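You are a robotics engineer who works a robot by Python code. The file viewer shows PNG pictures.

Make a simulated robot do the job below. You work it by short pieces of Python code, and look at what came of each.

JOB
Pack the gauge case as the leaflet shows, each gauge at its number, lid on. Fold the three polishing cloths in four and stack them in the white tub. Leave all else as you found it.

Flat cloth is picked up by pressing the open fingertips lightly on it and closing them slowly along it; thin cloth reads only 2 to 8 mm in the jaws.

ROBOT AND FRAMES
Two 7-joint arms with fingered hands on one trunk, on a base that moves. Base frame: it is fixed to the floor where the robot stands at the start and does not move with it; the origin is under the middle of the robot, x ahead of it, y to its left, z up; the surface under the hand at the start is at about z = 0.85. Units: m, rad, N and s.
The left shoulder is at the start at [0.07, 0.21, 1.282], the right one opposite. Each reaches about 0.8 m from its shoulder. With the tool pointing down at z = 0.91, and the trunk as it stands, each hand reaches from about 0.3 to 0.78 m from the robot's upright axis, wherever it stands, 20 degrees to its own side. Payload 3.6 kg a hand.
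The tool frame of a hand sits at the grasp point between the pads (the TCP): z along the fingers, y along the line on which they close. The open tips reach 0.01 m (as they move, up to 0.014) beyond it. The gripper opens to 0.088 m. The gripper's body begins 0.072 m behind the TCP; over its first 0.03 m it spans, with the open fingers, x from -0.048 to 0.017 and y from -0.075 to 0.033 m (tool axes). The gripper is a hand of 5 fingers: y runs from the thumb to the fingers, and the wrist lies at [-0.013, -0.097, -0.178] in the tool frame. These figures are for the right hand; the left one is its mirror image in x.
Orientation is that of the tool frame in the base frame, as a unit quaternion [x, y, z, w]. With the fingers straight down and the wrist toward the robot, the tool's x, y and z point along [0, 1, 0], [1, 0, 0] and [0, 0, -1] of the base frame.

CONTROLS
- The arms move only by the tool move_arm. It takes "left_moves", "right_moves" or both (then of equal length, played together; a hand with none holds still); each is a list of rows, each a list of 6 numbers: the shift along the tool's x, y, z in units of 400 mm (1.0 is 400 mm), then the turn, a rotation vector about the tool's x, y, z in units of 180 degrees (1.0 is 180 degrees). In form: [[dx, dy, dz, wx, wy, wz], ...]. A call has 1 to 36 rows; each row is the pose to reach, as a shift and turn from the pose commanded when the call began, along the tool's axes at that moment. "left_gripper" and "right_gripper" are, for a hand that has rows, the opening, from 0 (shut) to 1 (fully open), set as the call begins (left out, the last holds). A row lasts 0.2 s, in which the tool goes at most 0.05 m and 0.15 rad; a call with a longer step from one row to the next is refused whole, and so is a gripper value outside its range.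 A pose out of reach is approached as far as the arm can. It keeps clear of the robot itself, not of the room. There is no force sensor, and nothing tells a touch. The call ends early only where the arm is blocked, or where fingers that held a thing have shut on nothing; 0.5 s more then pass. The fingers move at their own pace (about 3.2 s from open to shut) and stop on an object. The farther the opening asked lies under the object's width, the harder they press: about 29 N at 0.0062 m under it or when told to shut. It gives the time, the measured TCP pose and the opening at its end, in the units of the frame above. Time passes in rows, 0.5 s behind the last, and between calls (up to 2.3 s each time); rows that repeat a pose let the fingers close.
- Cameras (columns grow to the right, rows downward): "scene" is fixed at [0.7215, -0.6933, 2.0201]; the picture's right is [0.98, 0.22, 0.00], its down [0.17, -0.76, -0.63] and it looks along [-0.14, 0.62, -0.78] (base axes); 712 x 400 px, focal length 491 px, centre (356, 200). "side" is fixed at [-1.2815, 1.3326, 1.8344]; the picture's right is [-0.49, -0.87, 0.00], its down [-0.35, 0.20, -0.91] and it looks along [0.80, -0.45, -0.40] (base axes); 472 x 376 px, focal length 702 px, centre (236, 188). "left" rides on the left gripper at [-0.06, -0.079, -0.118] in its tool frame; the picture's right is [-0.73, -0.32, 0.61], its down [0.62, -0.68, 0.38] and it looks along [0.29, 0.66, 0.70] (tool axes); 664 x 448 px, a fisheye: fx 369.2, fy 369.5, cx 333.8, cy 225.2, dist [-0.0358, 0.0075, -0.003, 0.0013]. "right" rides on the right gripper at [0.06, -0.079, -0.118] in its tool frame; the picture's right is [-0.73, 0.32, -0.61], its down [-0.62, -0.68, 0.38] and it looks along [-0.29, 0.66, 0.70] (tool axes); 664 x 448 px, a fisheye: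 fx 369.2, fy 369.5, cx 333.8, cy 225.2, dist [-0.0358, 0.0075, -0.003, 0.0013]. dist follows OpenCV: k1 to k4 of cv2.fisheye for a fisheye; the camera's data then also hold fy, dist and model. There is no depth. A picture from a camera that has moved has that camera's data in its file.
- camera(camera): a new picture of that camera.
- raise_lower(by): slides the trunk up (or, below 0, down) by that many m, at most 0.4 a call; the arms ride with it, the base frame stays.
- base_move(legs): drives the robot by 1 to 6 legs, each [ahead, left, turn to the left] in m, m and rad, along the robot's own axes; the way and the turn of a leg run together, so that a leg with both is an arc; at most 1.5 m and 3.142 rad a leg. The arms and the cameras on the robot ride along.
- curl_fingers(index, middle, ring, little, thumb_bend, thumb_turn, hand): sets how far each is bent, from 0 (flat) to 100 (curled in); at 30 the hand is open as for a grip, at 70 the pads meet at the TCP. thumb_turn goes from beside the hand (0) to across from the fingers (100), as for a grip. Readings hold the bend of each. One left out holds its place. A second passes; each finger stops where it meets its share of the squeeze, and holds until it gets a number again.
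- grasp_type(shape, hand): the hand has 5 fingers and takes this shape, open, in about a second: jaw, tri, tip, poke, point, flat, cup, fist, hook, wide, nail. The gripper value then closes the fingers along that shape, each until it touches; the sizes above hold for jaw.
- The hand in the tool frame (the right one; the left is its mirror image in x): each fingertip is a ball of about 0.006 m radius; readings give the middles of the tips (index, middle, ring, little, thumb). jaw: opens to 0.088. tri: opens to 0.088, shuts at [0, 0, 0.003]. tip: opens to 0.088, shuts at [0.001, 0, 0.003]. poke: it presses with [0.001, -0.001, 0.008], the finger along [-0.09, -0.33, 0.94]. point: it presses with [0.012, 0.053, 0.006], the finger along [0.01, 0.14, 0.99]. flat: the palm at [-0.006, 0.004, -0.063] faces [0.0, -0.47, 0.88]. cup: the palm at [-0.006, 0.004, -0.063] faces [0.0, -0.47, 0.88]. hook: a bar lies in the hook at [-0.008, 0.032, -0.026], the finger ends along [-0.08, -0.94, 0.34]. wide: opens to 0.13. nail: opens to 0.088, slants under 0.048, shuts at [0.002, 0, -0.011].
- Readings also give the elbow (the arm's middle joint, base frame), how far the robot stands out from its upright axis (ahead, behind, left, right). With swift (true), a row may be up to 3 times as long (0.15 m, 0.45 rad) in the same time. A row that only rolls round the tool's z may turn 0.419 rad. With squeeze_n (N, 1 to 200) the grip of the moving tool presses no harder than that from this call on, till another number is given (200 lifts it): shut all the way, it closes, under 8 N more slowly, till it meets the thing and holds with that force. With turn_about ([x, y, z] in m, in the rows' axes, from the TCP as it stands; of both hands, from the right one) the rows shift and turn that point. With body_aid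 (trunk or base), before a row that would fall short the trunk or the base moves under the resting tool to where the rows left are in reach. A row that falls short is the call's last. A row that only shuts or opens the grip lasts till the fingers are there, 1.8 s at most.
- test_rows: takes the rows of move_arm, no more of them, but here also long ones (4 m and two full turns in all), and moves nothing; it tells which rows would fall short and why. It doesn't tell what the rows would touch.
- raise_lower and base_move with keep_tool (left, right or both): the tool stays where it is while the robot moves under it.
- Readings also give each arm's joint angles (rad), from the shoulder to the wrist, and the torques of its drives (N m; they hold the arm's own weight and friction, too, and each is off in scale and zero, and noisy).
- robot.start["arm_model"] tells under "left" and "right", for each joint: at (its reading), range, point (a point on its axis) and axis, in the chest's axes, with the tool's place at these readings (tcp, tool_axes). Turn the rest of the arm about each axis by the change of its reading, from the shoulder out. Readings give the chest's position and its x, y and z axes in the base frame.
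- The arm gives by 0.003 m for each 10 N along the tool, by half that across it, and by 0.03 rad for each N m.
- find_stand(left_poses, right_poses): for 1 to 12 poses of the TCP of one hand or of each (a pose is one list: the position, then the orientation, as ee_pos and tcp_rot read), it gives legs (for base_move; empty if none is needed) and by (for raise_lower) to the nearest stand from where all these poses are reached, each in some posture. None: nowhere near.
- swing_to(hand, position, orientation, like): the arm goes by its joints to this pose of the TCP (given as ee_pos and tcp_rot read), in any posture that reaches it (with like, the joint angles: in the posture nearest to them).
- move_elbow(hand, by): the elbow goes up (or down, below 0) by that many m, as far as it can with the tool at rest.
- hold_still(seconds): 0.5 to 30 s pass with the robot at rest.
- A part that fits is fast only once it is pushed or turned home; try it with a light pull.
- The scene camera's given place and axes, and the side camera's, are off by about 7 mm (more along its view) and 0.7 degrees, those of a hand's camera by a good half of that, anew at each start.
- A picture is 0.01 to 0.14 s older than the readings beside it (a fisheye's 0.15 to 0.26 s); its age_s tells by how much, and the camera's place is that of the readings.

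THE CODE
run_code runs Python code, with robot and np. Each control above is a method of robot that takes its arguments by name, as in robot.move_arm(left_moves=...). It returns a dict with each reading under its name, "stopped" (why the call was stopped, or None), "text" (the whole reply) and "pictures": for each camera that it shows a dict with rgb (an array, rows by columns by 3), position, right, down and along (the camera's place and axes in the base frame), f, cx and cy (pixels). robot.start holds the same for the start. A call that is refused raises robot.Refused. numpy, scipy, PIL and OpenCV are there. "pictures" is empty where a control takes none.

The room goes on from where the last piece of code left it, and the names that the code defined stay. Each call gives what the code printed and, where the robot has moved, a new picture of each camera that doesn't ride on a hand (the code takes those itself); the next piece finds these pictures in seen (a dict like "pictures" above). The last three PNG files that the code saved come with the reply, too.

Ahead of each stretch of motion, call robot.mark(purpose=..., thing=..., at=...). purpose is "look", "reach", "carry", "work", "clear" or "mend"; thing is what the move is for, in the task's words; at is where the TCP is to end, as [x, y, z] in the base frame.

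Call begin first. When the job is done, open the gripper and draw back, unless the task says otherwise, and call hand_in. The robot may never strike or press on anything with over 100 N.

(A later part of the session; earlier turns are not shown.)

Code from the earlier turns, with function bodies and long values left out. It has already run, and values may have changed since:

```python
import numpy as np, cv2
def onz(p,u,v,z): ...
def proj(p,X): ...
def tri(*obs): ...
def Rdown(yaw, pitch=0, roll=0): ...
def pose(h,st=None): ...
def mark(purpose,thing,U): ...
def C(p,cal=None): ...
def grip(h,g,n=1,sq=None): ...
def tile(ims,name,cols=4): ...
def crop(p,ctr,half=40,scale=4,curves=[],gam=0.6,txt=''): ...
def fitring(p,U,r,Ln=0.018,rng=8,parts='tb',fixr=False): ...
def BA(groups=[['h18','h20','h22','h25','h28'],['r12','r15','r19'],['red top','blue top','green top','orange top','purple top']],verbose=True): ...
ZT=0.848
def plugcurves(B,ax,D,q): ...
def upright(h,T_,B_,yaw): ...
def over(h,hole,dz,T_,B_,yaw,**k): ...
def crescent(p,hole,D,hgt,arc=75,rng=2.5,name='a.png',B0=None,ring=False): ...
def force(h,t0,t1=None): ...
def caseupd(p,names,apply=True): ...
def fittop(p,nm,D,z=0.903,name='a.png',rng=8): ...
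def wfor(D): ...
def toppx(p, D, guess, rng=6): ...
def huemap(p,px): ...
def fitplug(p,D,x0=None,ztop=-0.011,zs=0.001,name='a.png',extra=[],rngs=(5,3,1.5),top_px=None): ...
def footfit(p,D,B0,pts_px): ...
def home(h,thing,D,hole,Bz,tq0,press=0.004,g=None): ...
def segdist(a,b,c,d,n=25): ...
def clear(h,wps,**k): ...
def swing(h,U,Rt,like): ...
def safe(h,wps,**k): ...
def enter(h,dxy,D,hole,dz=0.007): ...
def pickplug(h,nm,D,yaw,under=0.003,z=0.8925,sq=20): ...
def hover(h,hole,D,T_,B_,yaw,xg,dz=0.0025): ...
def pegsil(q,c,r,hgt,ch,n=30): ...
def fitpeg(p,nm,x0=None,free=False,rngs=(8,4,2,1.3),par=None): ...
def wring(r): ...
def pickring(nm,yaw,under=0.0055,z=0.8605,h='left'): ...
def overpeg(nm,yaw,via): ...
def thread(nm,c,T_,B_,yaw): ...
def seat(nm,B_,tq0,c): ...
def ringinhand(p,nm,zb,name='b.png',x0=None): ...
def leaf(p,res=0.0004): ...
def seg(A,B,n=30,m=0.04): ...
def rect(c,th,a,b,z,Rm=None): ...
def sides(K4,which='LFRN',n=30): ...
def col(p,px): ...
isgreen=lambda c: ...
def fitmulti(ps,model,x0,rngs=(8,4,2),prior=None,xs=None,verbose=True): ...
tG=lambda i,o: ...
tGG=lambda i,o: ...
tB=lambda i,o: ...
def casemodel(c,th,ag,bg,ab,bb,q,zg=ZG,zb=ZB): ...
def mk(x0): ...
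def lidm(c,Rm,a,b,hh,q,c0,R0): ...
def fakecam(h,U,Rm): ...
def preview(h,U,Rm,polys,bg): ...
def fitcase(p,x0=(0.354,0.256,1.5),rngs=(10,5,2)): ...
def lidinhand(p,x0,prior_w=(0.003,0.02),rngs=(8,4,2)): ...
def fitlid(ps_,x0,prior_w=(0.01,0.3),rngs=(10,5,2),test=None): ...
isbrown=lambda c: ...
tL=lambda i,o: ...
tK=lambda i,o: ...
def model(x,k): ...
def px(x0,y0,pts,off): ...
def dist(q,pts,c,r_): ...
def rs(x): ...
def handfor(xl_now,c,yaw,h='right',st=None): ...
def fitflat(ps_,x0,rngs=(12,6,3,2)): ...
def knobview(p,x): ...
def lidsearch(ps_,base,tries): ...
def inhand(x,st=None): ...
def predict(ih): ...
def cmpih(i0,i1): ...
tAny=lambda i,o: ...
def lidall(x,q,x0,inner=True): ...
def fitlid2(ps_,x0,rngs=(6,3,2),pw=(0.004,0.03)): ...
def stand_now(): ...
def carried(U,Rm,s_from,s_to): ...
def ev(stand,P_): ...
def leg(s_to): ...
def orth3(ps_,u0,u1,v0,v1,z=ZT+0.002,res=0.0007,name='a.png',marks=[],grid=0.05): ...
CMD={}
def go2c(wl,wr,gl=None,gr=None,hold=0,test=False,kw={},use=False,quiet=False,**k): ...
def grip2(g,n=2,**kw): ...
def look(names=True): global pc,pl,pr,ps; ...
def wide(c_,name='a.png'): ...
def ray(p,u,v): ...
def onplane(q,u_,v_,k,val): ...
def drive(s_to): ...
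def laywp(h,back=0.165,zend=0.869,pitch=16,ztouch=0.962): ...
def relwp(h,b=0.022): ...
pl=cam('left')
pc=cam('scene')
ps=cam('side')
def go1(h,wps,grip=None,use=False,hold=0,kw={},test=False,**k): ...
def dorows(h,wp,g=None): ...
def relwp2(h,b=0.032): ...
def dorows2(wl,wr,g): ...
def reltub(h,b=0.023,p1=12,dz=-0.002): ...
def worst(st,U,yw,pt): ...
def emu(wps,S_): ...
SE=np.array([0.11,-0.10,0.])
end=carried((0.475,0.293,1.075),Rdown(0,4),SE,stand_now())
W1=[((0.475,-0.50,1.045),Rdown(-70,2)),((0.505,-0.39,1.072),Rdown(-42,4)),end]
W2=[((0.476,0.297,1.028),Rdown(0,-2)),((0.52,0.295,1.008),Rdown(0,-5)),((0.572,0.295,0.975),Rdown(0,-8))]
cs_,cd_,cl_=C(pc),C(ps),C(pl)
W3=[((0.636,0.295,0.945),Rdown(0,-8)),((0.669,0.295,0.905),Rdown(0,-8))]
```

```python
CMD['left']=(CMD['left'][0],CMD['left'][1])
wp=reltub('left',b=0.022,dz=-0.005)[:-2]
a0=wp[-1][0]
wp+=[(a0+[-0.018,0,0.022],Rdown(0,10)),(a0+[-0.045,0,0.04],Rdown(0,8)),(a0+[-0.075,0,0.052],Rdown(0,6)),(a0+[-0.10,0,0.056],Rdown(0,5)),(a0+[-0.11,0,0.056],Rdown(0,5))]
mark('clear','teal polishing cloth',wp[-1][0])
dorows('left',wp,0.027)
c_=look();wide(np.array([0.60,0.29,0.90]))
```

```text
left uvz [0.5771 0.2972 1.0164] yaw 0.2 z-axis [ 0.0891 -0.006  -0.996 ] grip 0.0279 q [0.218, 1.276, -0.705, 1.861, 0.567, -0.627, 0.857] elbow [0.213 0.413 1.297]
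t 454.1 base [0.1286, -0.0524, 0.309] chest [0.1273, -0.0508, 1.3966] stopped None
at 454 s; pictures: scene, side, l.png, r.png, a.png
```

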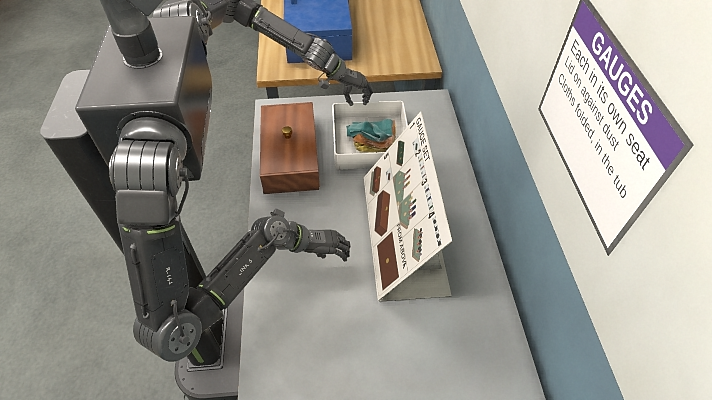

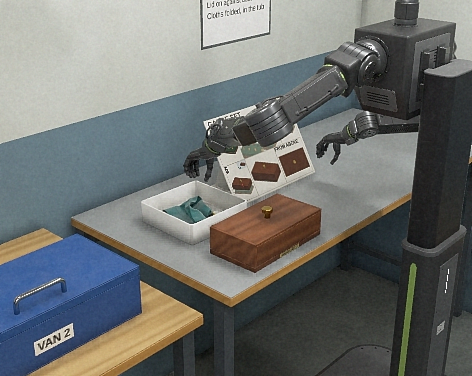

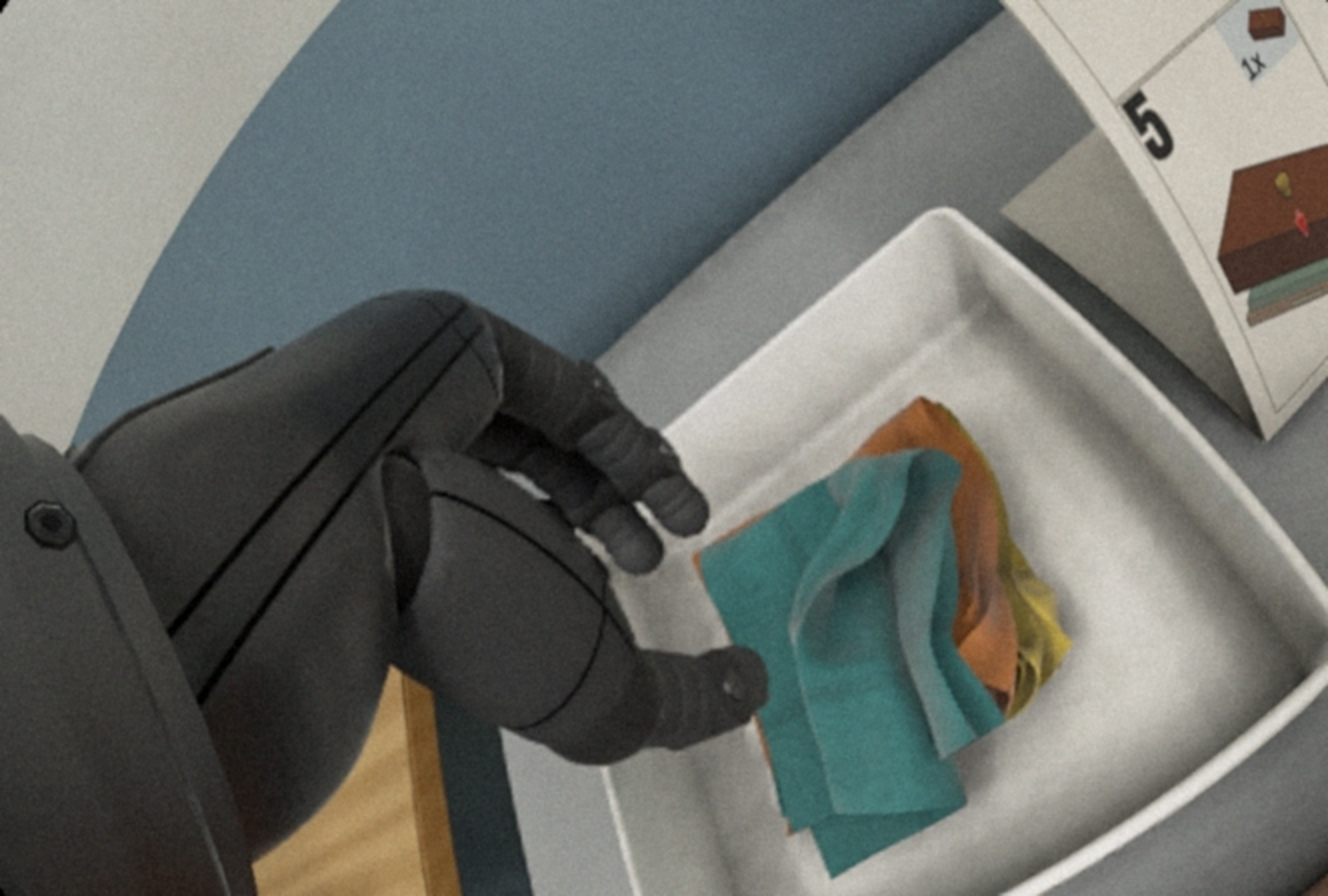

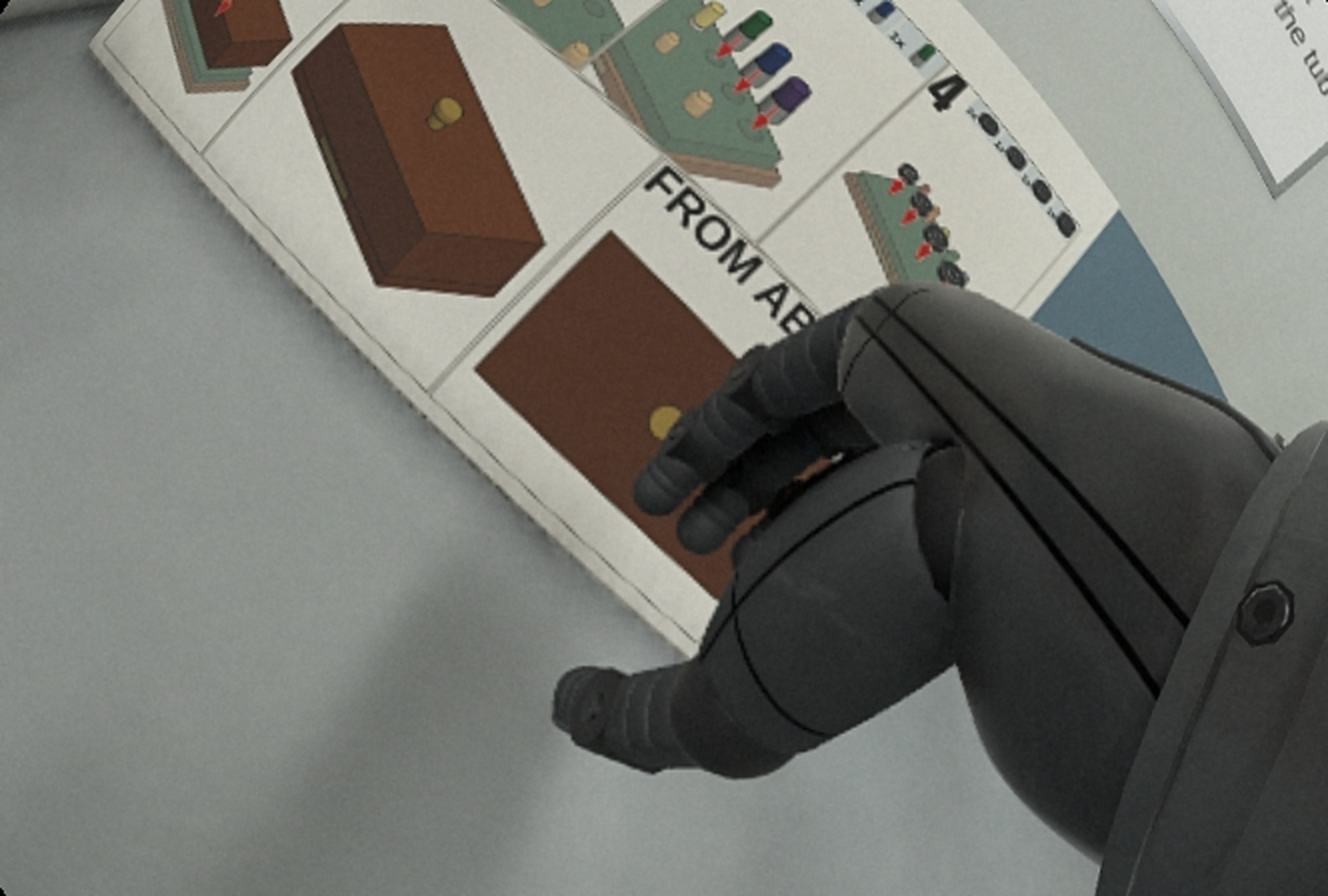

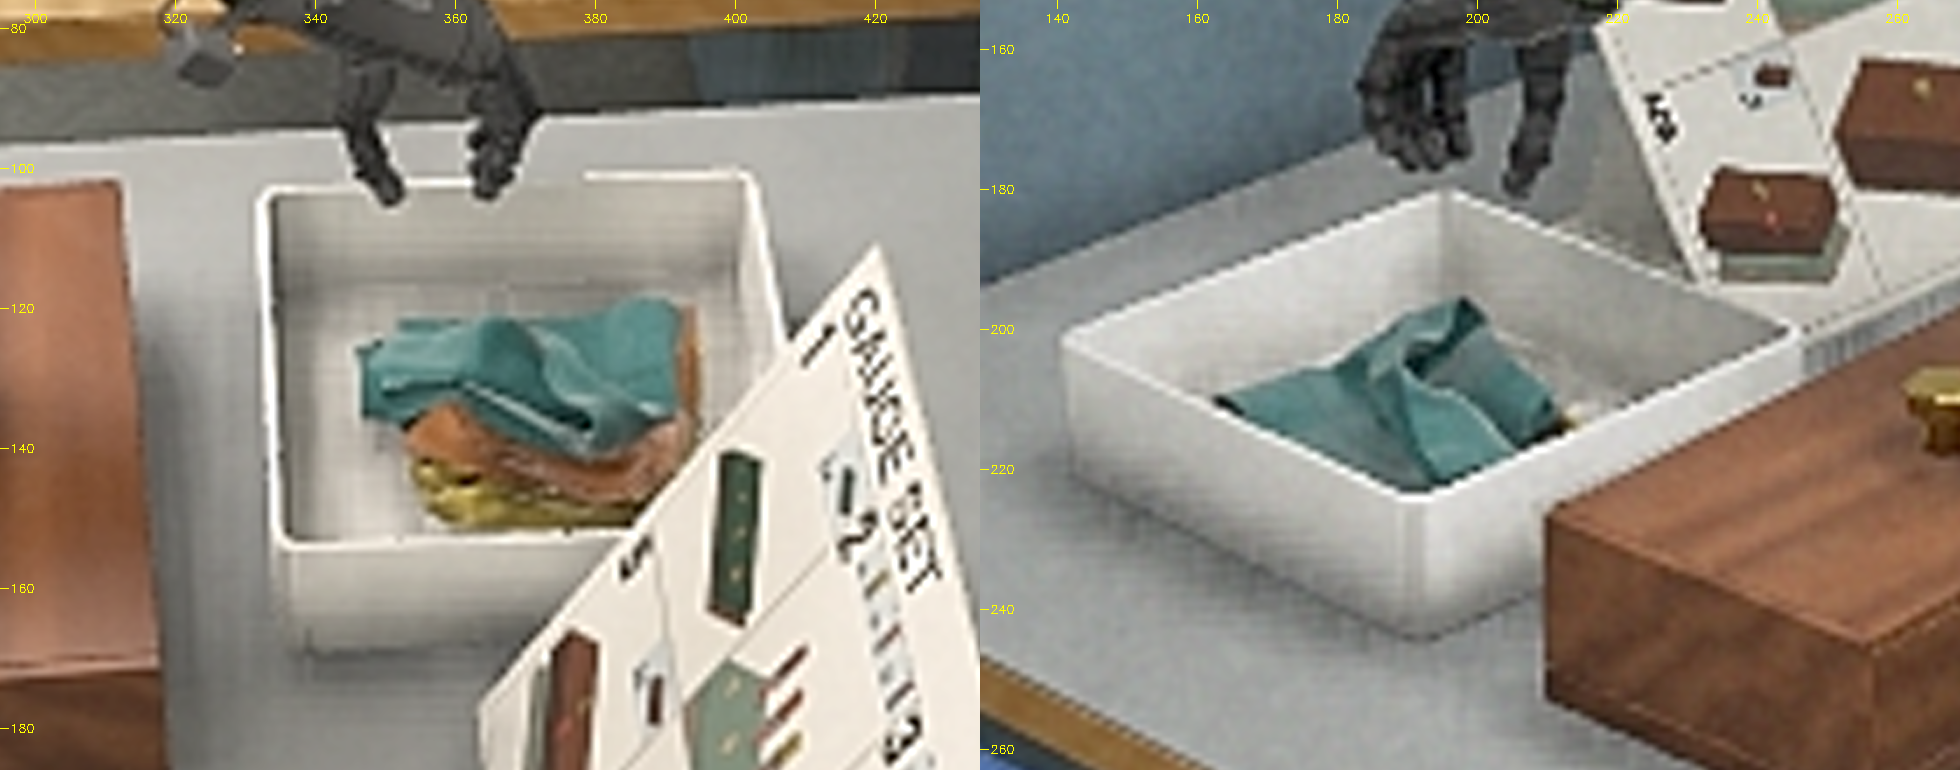

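```python
tile([crop(pl,(440,320),(115,130),6,[],0.7)],'a.png',1)
orth3([pl,pc,ps],0.50,0.73,0.19,0.41,z=0.885,res=0.00036,name='b.png',grid=0.02)
tile([crop(pc,(370,134),(32,24),15,[],0.9),crop(ps,(190,208),(32,24),15,[],0.8)],'c.png',2)
```

```text
at 454 s; pictures: a.png, b.png, c.png
```

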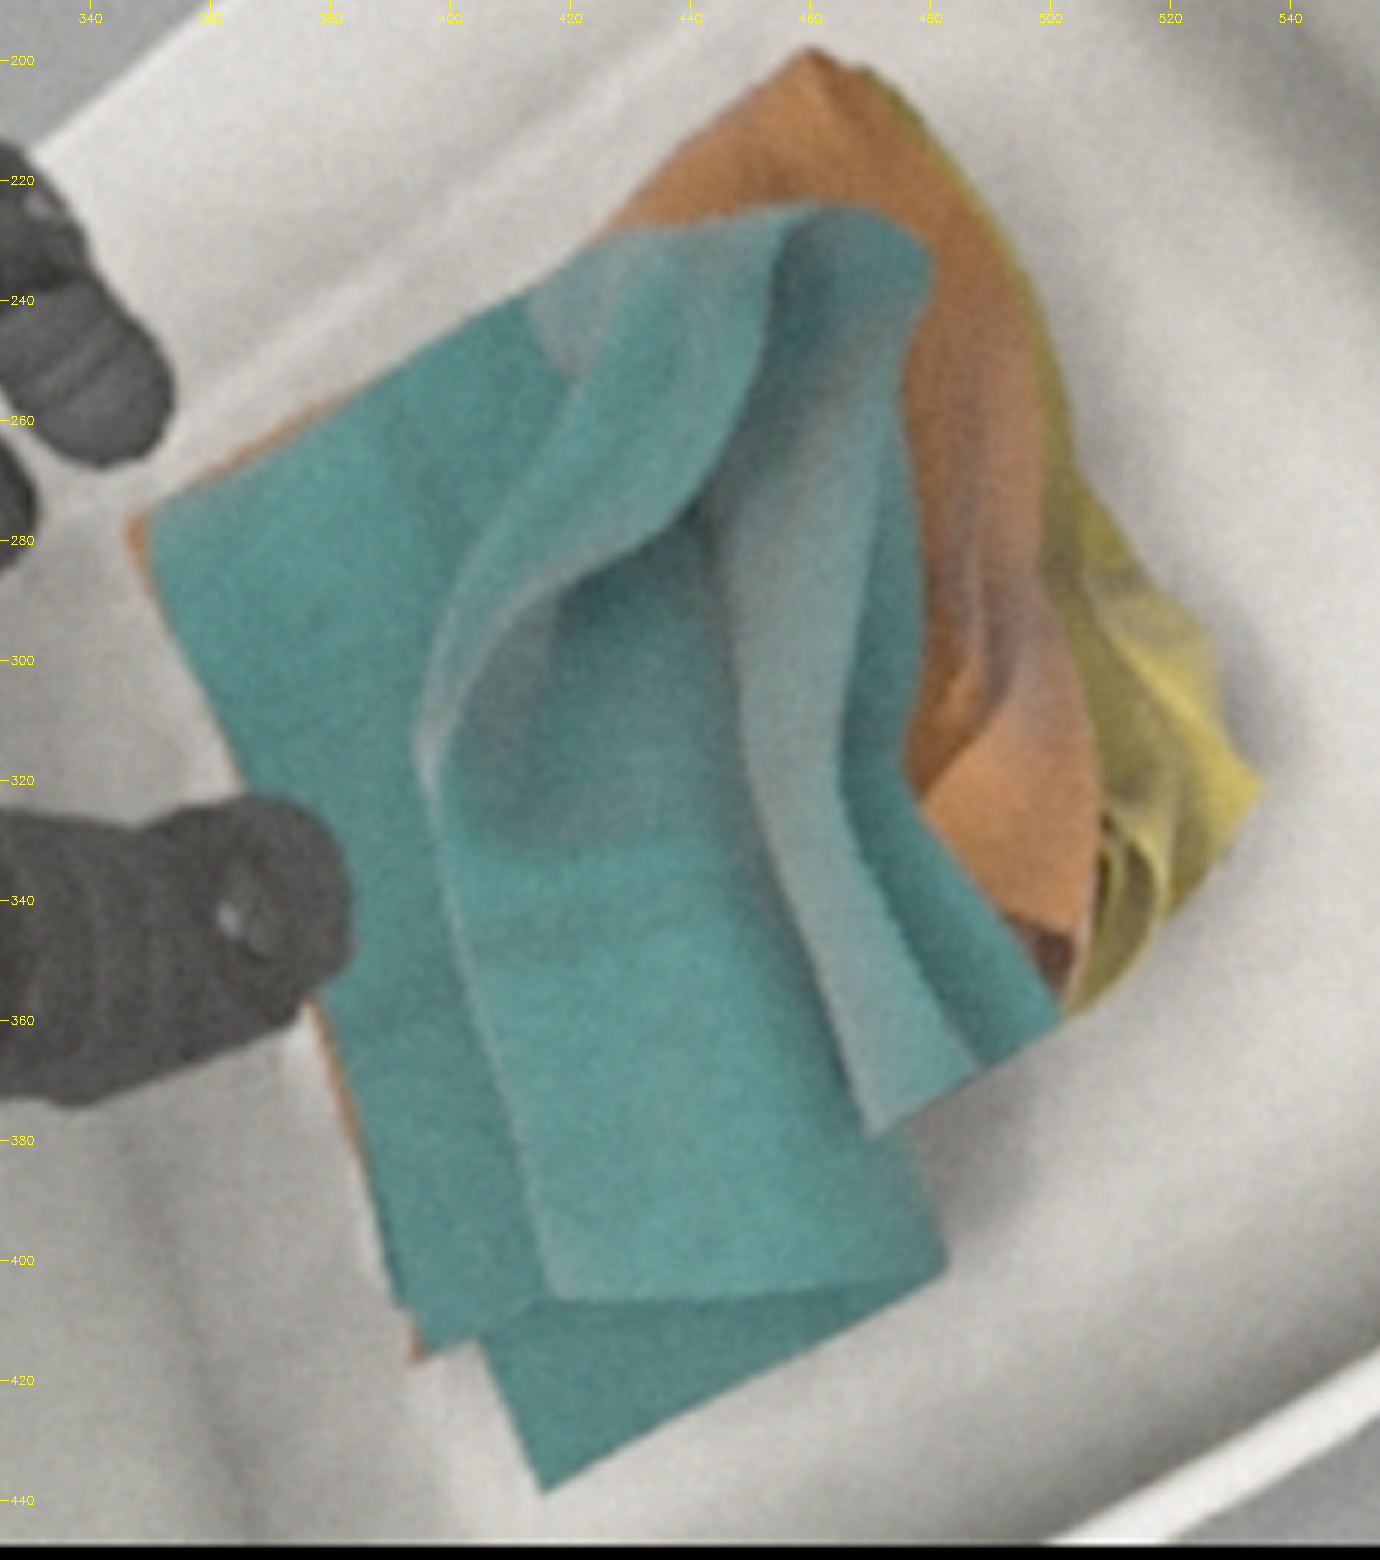

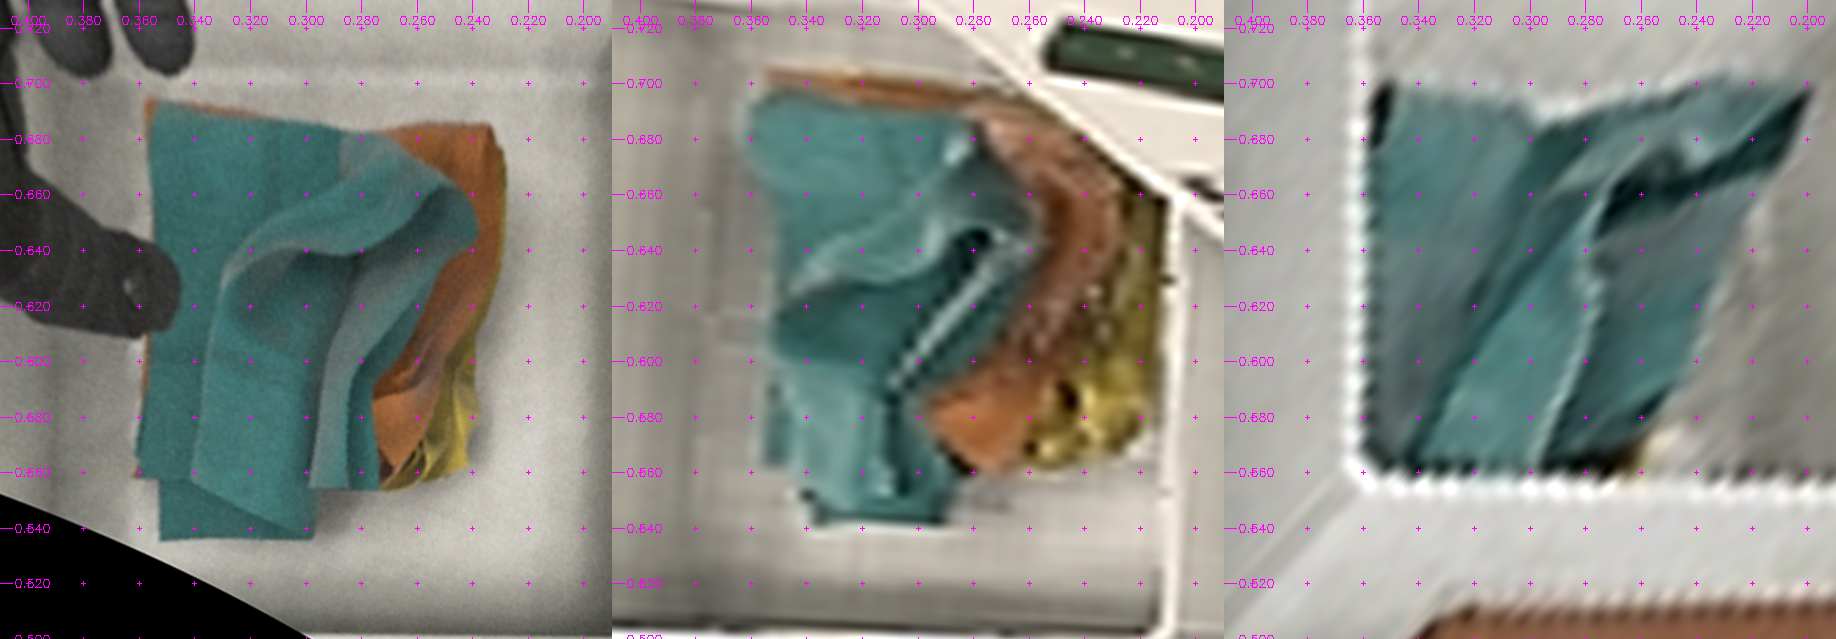

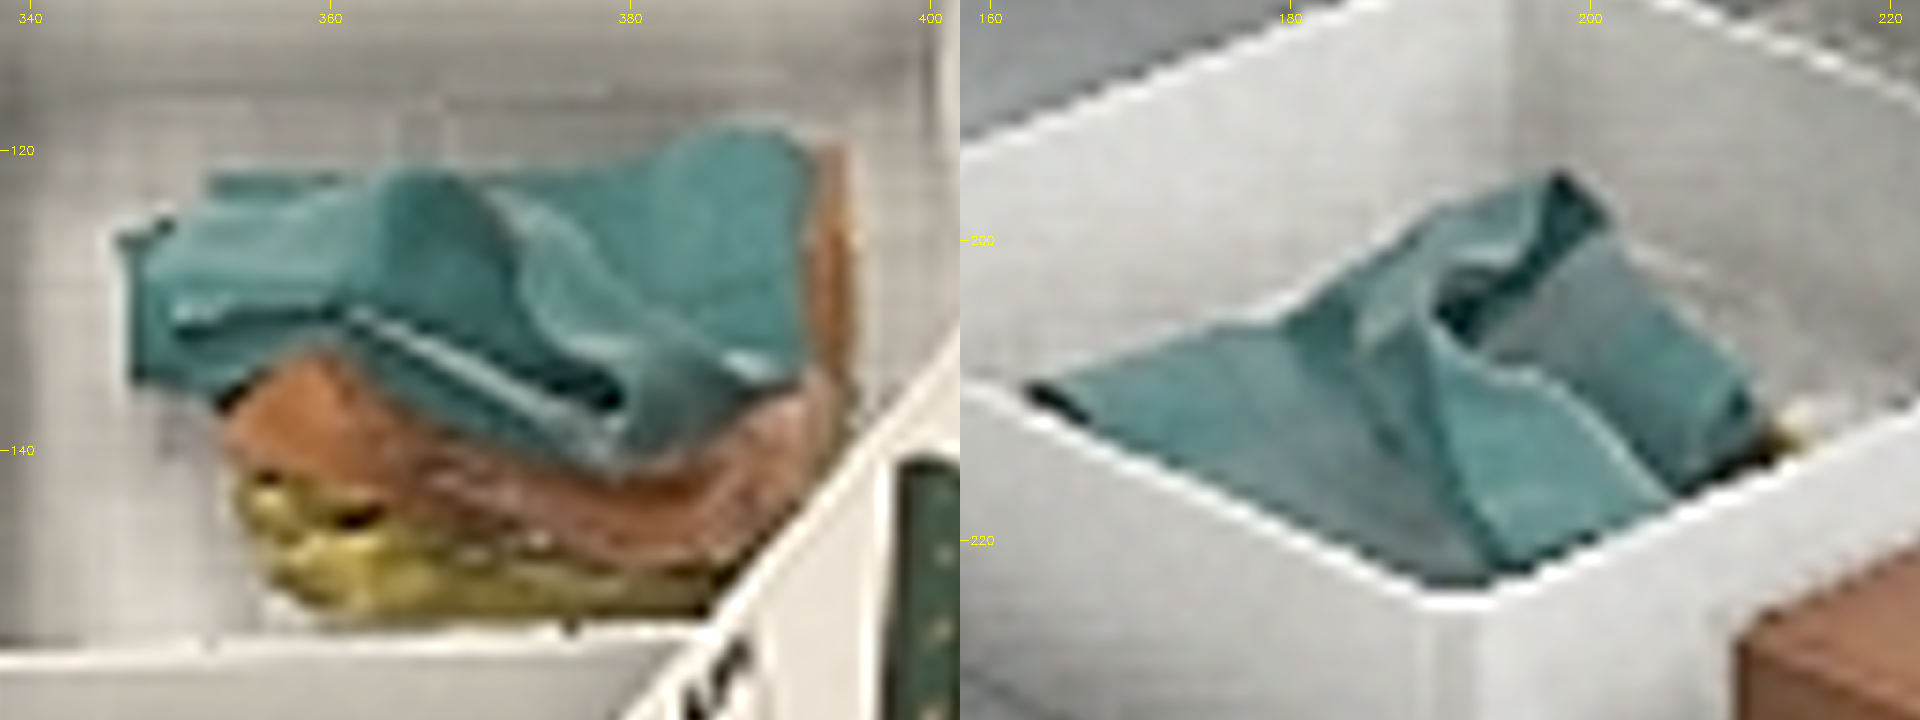

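```python
plA=pl;cs_,cd_,cl_=C(pc),C(ps),C(pl)
print('apex',tri((cl_,395,315),(cs_,367,121.8)),tri((cl_,395,315),(cd_,185,207)))
print('flap near corner',tri((cl_,417,406),(cs_,348,127.5)))
print('inner near right',tri((cl_,483,401),(cs_,347,135.5)),'inner near left',tri((cl_,415,439),(cs_,345.7,125.8)))
print('outer near left',tri((cl_,396,416),(cs_,352,122)))
print('crease corner',tri((cl_,460,224),(cd_,198,195.5)),tri((cl_,480,235),(cd_,201,199),(cs_,378,141)))
print('F end',tri((cl_,502,360),(cd_,212,212)),tri((cl_,488,368),(cs_,350,131.5)))
print('far left',tri((cl_,350,277),(cd_,162.5,210),(cs_,389,119)))
for yw_,pt_ in[(90,0),(75,0),(60,0),(75,-15),(60,-15),(-60,0),(-75,0),(-60,15),(-45,10)]:
    W=[((0.58,0.325,0.95),Rdown(yw_,pt_)),((0.58,0.325,0.893),Rdown(yw_,pt_)),((0.59,0.29,0.92),Rdown(yw_,0)),((0.60,0.24,0.905),Rdown(yw_,0))]
    print(yw_,pt_,end=' ');go1('left',W,test=True)
```

```text
apex (array([0.6102, 0.315 , 0.9198]), [0.0016, 0.0016]) (array([0.6227, 0.3228, 0.9069]), [0.0031, 0.0031])
flap near corner (array([0.5539, 0.3429, 0.8754]), [0.0064, 0.0064])
inner near right (array([0.5404, 0.3007, 0.8746]), [0.0021, 0.0021]) inner near left (array([0.5413, 0.366 , 0.8575]), [0.0007, 0.0007])
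outer near left (array([0.5628, 0.3669, 0.8722]), [0.0009, 0.0009])
crease corner (array([0.6446, 0.2467, 0.915 ]), [0.0019, 0.0019]) (array([0.6371, 0.2404, 0.9023]), [0.0036, 0.0027, 0.001])
F end (array([0.5532, 0.274 , 0.8965]), [0.0028, 0.0028]) (array([0.5496, 0.2802, 0.9115]), [0.0019, 0.0019])
far left (array([0.6906, 0.3556, 0.8872]), [0.0032, 0.0034, 0.0029])
90 0 18 every row is in reach
75 0 16 every row is in reach
60 0 14 every row is in reach
75 -15 18 every row is in reach
60 -15 16 every row is in reach
-60 0 14 every row is in reach
-75 0 16 every row is in reach
-60 15 15 every row is in reach
-45 10 12 every row is in reach
at 454 s; pictures: scene, side
```

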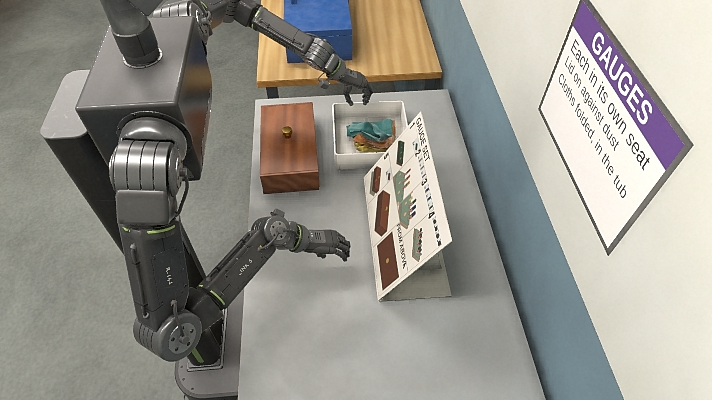

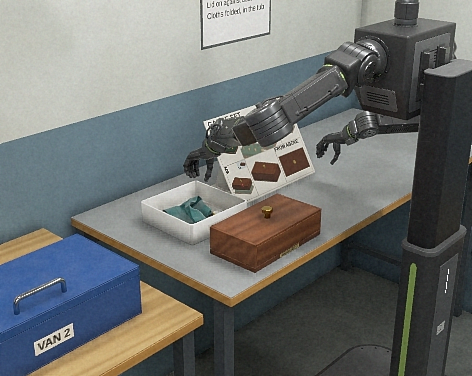

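```python
mark('mend','teal polishing cloth',(0.61,0.285,0.905))
go1('left',[((0.607,0.288,0.965),Rdown(70,0))],grip=0.074/0.088)
c_=look();plB=pl
tile([crop(pl,(400,300),(170,148),4,[],0.7)],'a.png',1)
orth3([plA,pl,pc],0.50,0.73,0.19,0.41,z=0.90,res=0.00036,name='b.png',grid=0.02)
```

```text
left uvz [0.6072 0.2885 0.9652] yaw 69.9 z-axis [ 0.0025  0.0076 -1.    ] grip 0.0744 q [1.016, 0.901, -1.606, 1.548, 0.595, -1.414, 2.143] elbow [0.35  0.349 1.283]
t 456.9 base [0.1286, -0.0523, 0.309] chest [0.1285, -0.051, 1.3963] stopped None
lag mm [0.2 0.5 0.2]
at 457 s; pictures: scene, side, r.png, a.png, b.png
```

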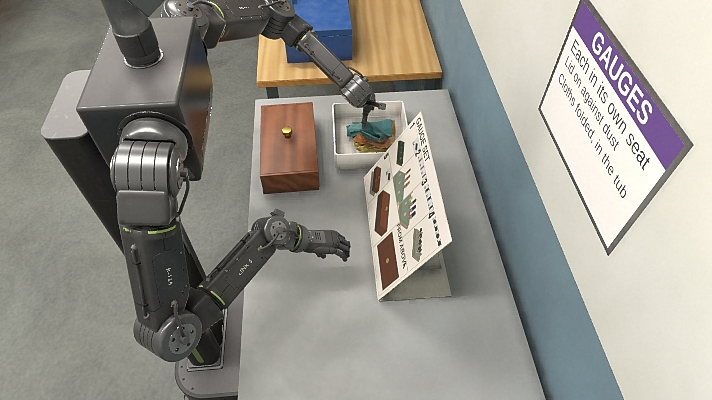

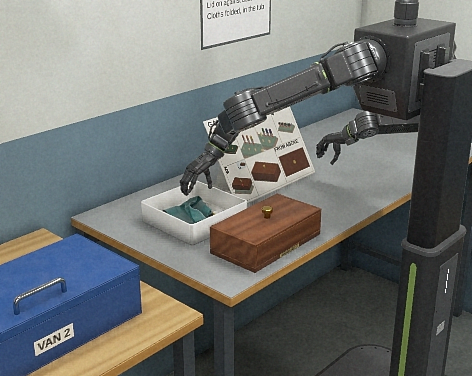

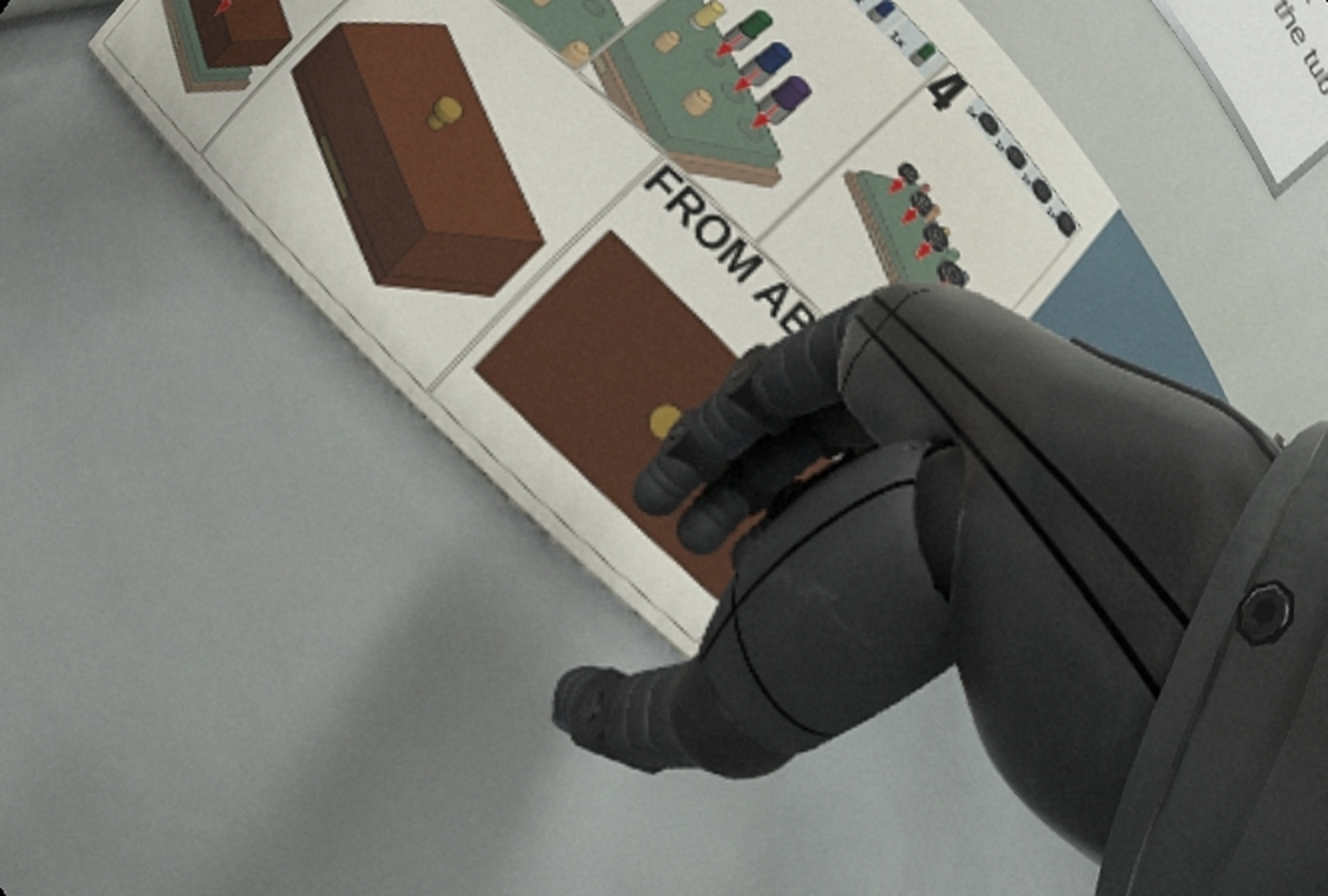

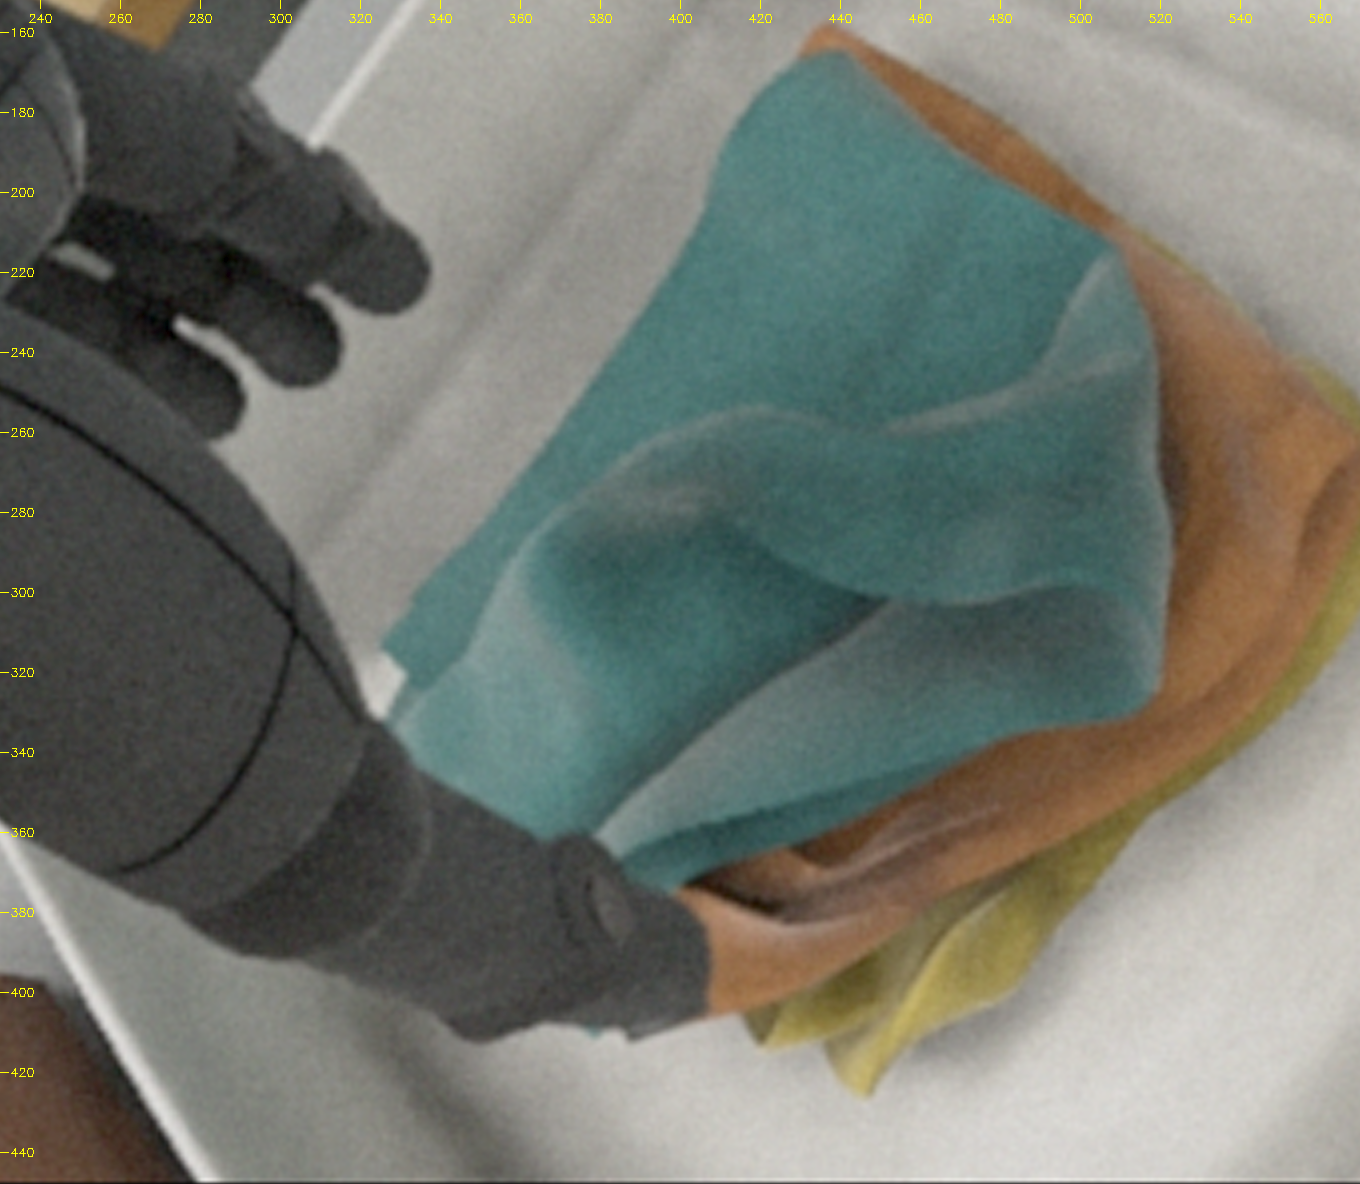

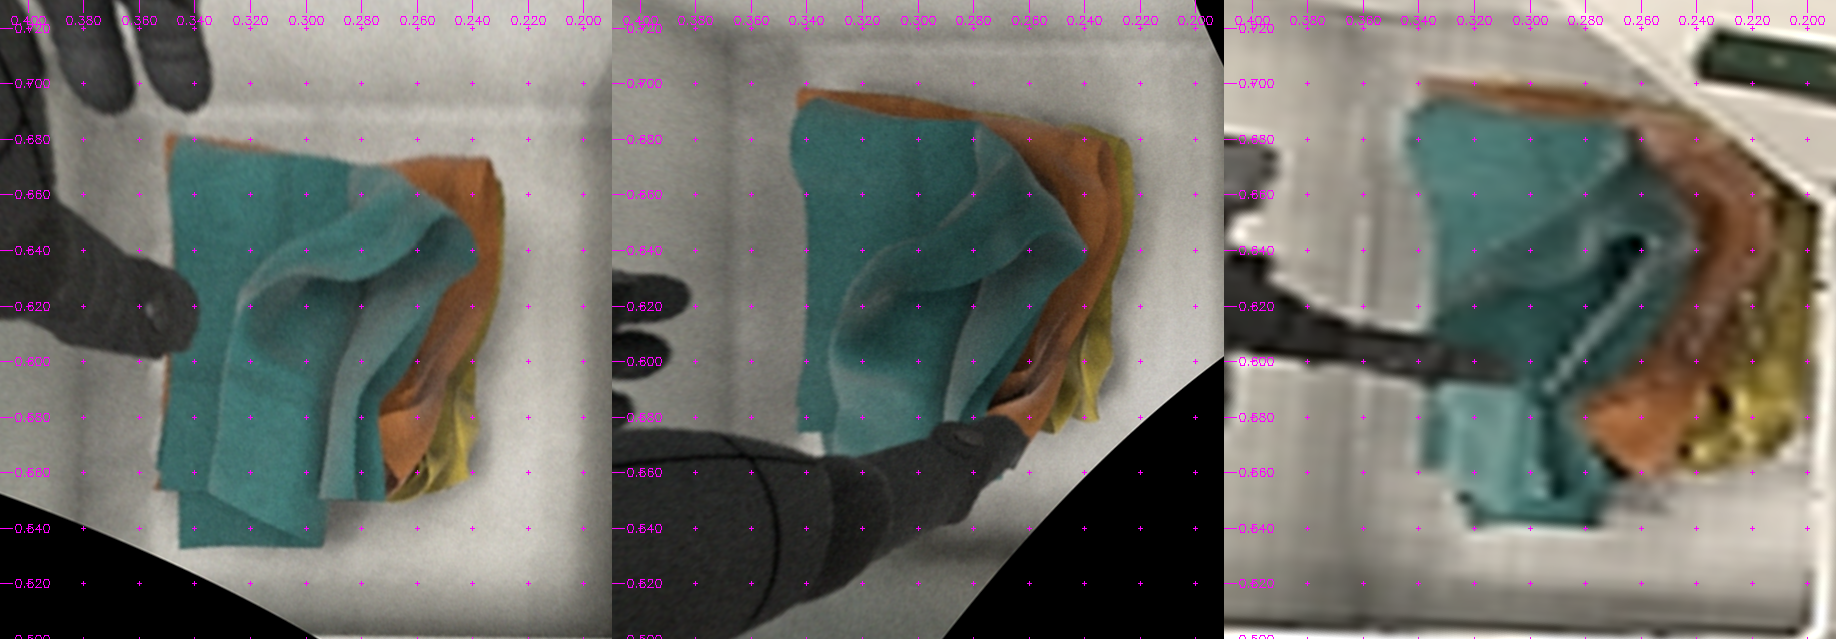

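```python
cA,cB=C(plA),C(plB)
def dens(Pl,n=200):
    Pl=np.array(Pl,float);s=np.r_[0,np.cumsum(np.linalg.norm(np.diff(Pl,axis=0),axis=1))];t=np.linspace(0,s[-1],n);return np.c_[np.interp(t,s,Pl[:,0]),np.interp(t,s,Pl[:,1])]
def curve3(name,A_,B_,c1=cA,c2=cB):
    Bd=dens(B_);print(name)
    for a in A_:
        zs=np.arange(0.855,0.935,0.0005);X=np.array([onz(c1,*a,z_) for z_ in zs]);q=proj(c2,X)
        d_=np.linalg.norm(q[:,None]-Bd[None],axis=2).min(1);i=d_.argmin();ok=zs[d_<d_[i]+1.5]
        print('  ',np.round(X[i],4),'res %.1f'%d_[i],'z range %.3f-%.3f'%(ok.min(),ok.max()))
curve3('F outer',[(480,235),(475,255),(478,285),(478,305),(476,322)],[(522,295),(520,322),(510,332),(485,336),(455,351),(430,363),(400,373)])
curve3('F ridge',[(470,280),(465,310),(466,326)],[(490,334),(460,345),(430,353),(400,362),(385,368)])
curve3('F light left',[(445,280),(448,300),(450,325)],[(452,303),(420,325),(395,347),(378,362)])
curve3('T edge',[(455,230),(452,250),(442,272),(420,285),(403,302)],[(515,308),(495,298),(470,303),(445,300),(425,290),(412,282),(385,285),(365,295)])
curve3('T left outline',[(420,255),(405,282),(396,305),(396,320),(402,350),(410,380)],[(500,248),(455,260),(420,254),(395,262),(368,280),(357,295),(347,317),(328,333)])
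curve3('orange outer',[(482,225),(497,260),(499,290),(507,320),(506,345)],[(570,290),(550,325),(510,350),(470,372),(440,393),(410,406)])
print('orange flap tip',tri((cA,478,323),(cB,400,374)),tri((cA,492,308),(cB,428,382)))
```

```text
F outer
   [0.6346 0.2393 0.9   ] res 2.8 z range 0.893-0.903
   [0.6267 0.2507 0.8955] res 0.0 z range 0.857-0.900
   [0.6161 0.2626 0.875 ] res 0.1 z range 0.862-0.888
   [0.5977 0.2691 0.886 ] res 0.1 z range 0.871-0.894
   [0.5854 0.2755 0.892 ] res 0.2 z range 0.886-0.899
F ridge
   [0.6081 0.2626 0.9045] res 0.2 z range 0.900-0.908
   [0.5896 0.275  0.91  ] res 0.1 z range 0.905-0.918
   [0.5836 0.2812 0.901 ] res 0.2 z range 0.892-0.908
F light left
   [0.6113 0.2748 0.9195] res 0.1 z range 0.900-0.925
   [0.6045 0.2821 0.907 ] res 0.1 z range 0.900-0.913
   [0.5997 0.2947 0.8815] res 0.0 z range 0.873-0.889
T edge
   [0.644  0.2514 0.911 ] res 0.1 z range 0.910-0.912
   [0.6411 0.2625 0.8975] res 0.2 z range 0.895-0.901
   [0.6306 0.2773 0.8985] res 0.2 z range 0.897-0.900
   [0.6261 0.2936 0.9095] res 0.3 z range 0.908-0.910
   [0.6079 0.3023 0.934 ] res 1.1 z range 0.921-0.935
T left outline
   [0.6552 0.2852 0.898 ] res 0.2 z range 0.894-0.902
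   [0.6432 0.3056 0.8985] res 0.4 z range 0.896-0.900
   [0.6345 0.3219 0.893 ] res 0.2 z range 0.887-0.932
   [0.6356 0.335  0.8715] res 0.1 z range 0.864-0.921
   [0.595  0.3286 0.902 ] res 0.2 z range 0.900-0.904
   [0.5789 0.3398 0.883 ] res 0.3 z range 0.879-0.890
orange outer
   [0.6663 0.2327 0.8605] res 0.2 z range 0.856-0.865
   [0.6337 0.2401 0.855 ] res 1.9 z range 0.855-0.874
   [0.5973 0.251  0.886 ] res 0.1 z range 0.855-0.920
   [0.5813 0.2587 0.869 ] res 1.1 z range 0.855-0.881
   [0.5644 0.2679 0.874 ] res 1.4 z range 0.858-0.876
orange flap tip (array([0.5814, 0.2744, 0.8994]), [0.0009, 0.0009]) (array([0.5871, 0.2617, 0.8919]), [0.0004, 0.0004])
at 457 s; pictures: none, as the robot has not moved
```

```python
print('leaflet corner',onz(cA,633.5,219,ZT+0.002))
def bythumb(Pt,g,Rm): return (np.array(Pt)-Rm@[0,-(g/2+0.006),0.003],Rm)
S0=bythumb((0.615,0.242,0.901),0.088,Rdown(86,-7))
S1=bythumb((0.615,0.243,0.895),0.04,Rdown(86,-5))
S2=bythumb((0.615,0.249,0.894),0.002,Rdown(86,-7))
for U,Rm in(S0,S1,S2): print(np.round(U,4),'camera',np.round(U+Rm@[-0.06,-0.079,-0.118],3),'wrist',np.round(U+Rm@[0.013,-0.097,-0.178],3))
Wd=[(S0[0]+[0,0,0.045],S0[1]),S0]
go1('left',Wd+[S1,S2],test=True)
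go1('left',Wd,grip=1.0,v=0.015,w=0.08,rad=0.015,hold=1)
c_=look();wide(np.array([0.60,0.29,0.90]))
```

```text
leaflet corner [0.5827 0.1295 0.85  ]
[0.6185 0.2919 0.8979] camera [0.674 0.224 1.025] wrist [0.6   0.218 1.086]
[0.6168 0.2691 0.8957] camera [0.672 0.197 1.02 ] wrist [0.598 0.189 1.081]
[0.6155 0.2563 0.8961] camera [0.671 0.188 1.023] wrist [0.597 0.183 1.085]
6 every row is in reach
left uvz [0.618  0.2913 0.8976] yaw 86.1 z-axis [-0.0142 -0.1212 -0.9925] grip 0.0828 q [1.073, 0.702, -1.819, 1.134, 0.923, -1.197, 2.276] elbow [0.388 0.304 1.271]
t 459.2 base [0.1286, -0.0524, 0.309] chest [0.1286, -0.051, 1.3975] stopped None
lag mm [-0.5 -0.5 -0.3]
at 459 s; pictures: scene, side, l.png, r.png, a.png
```

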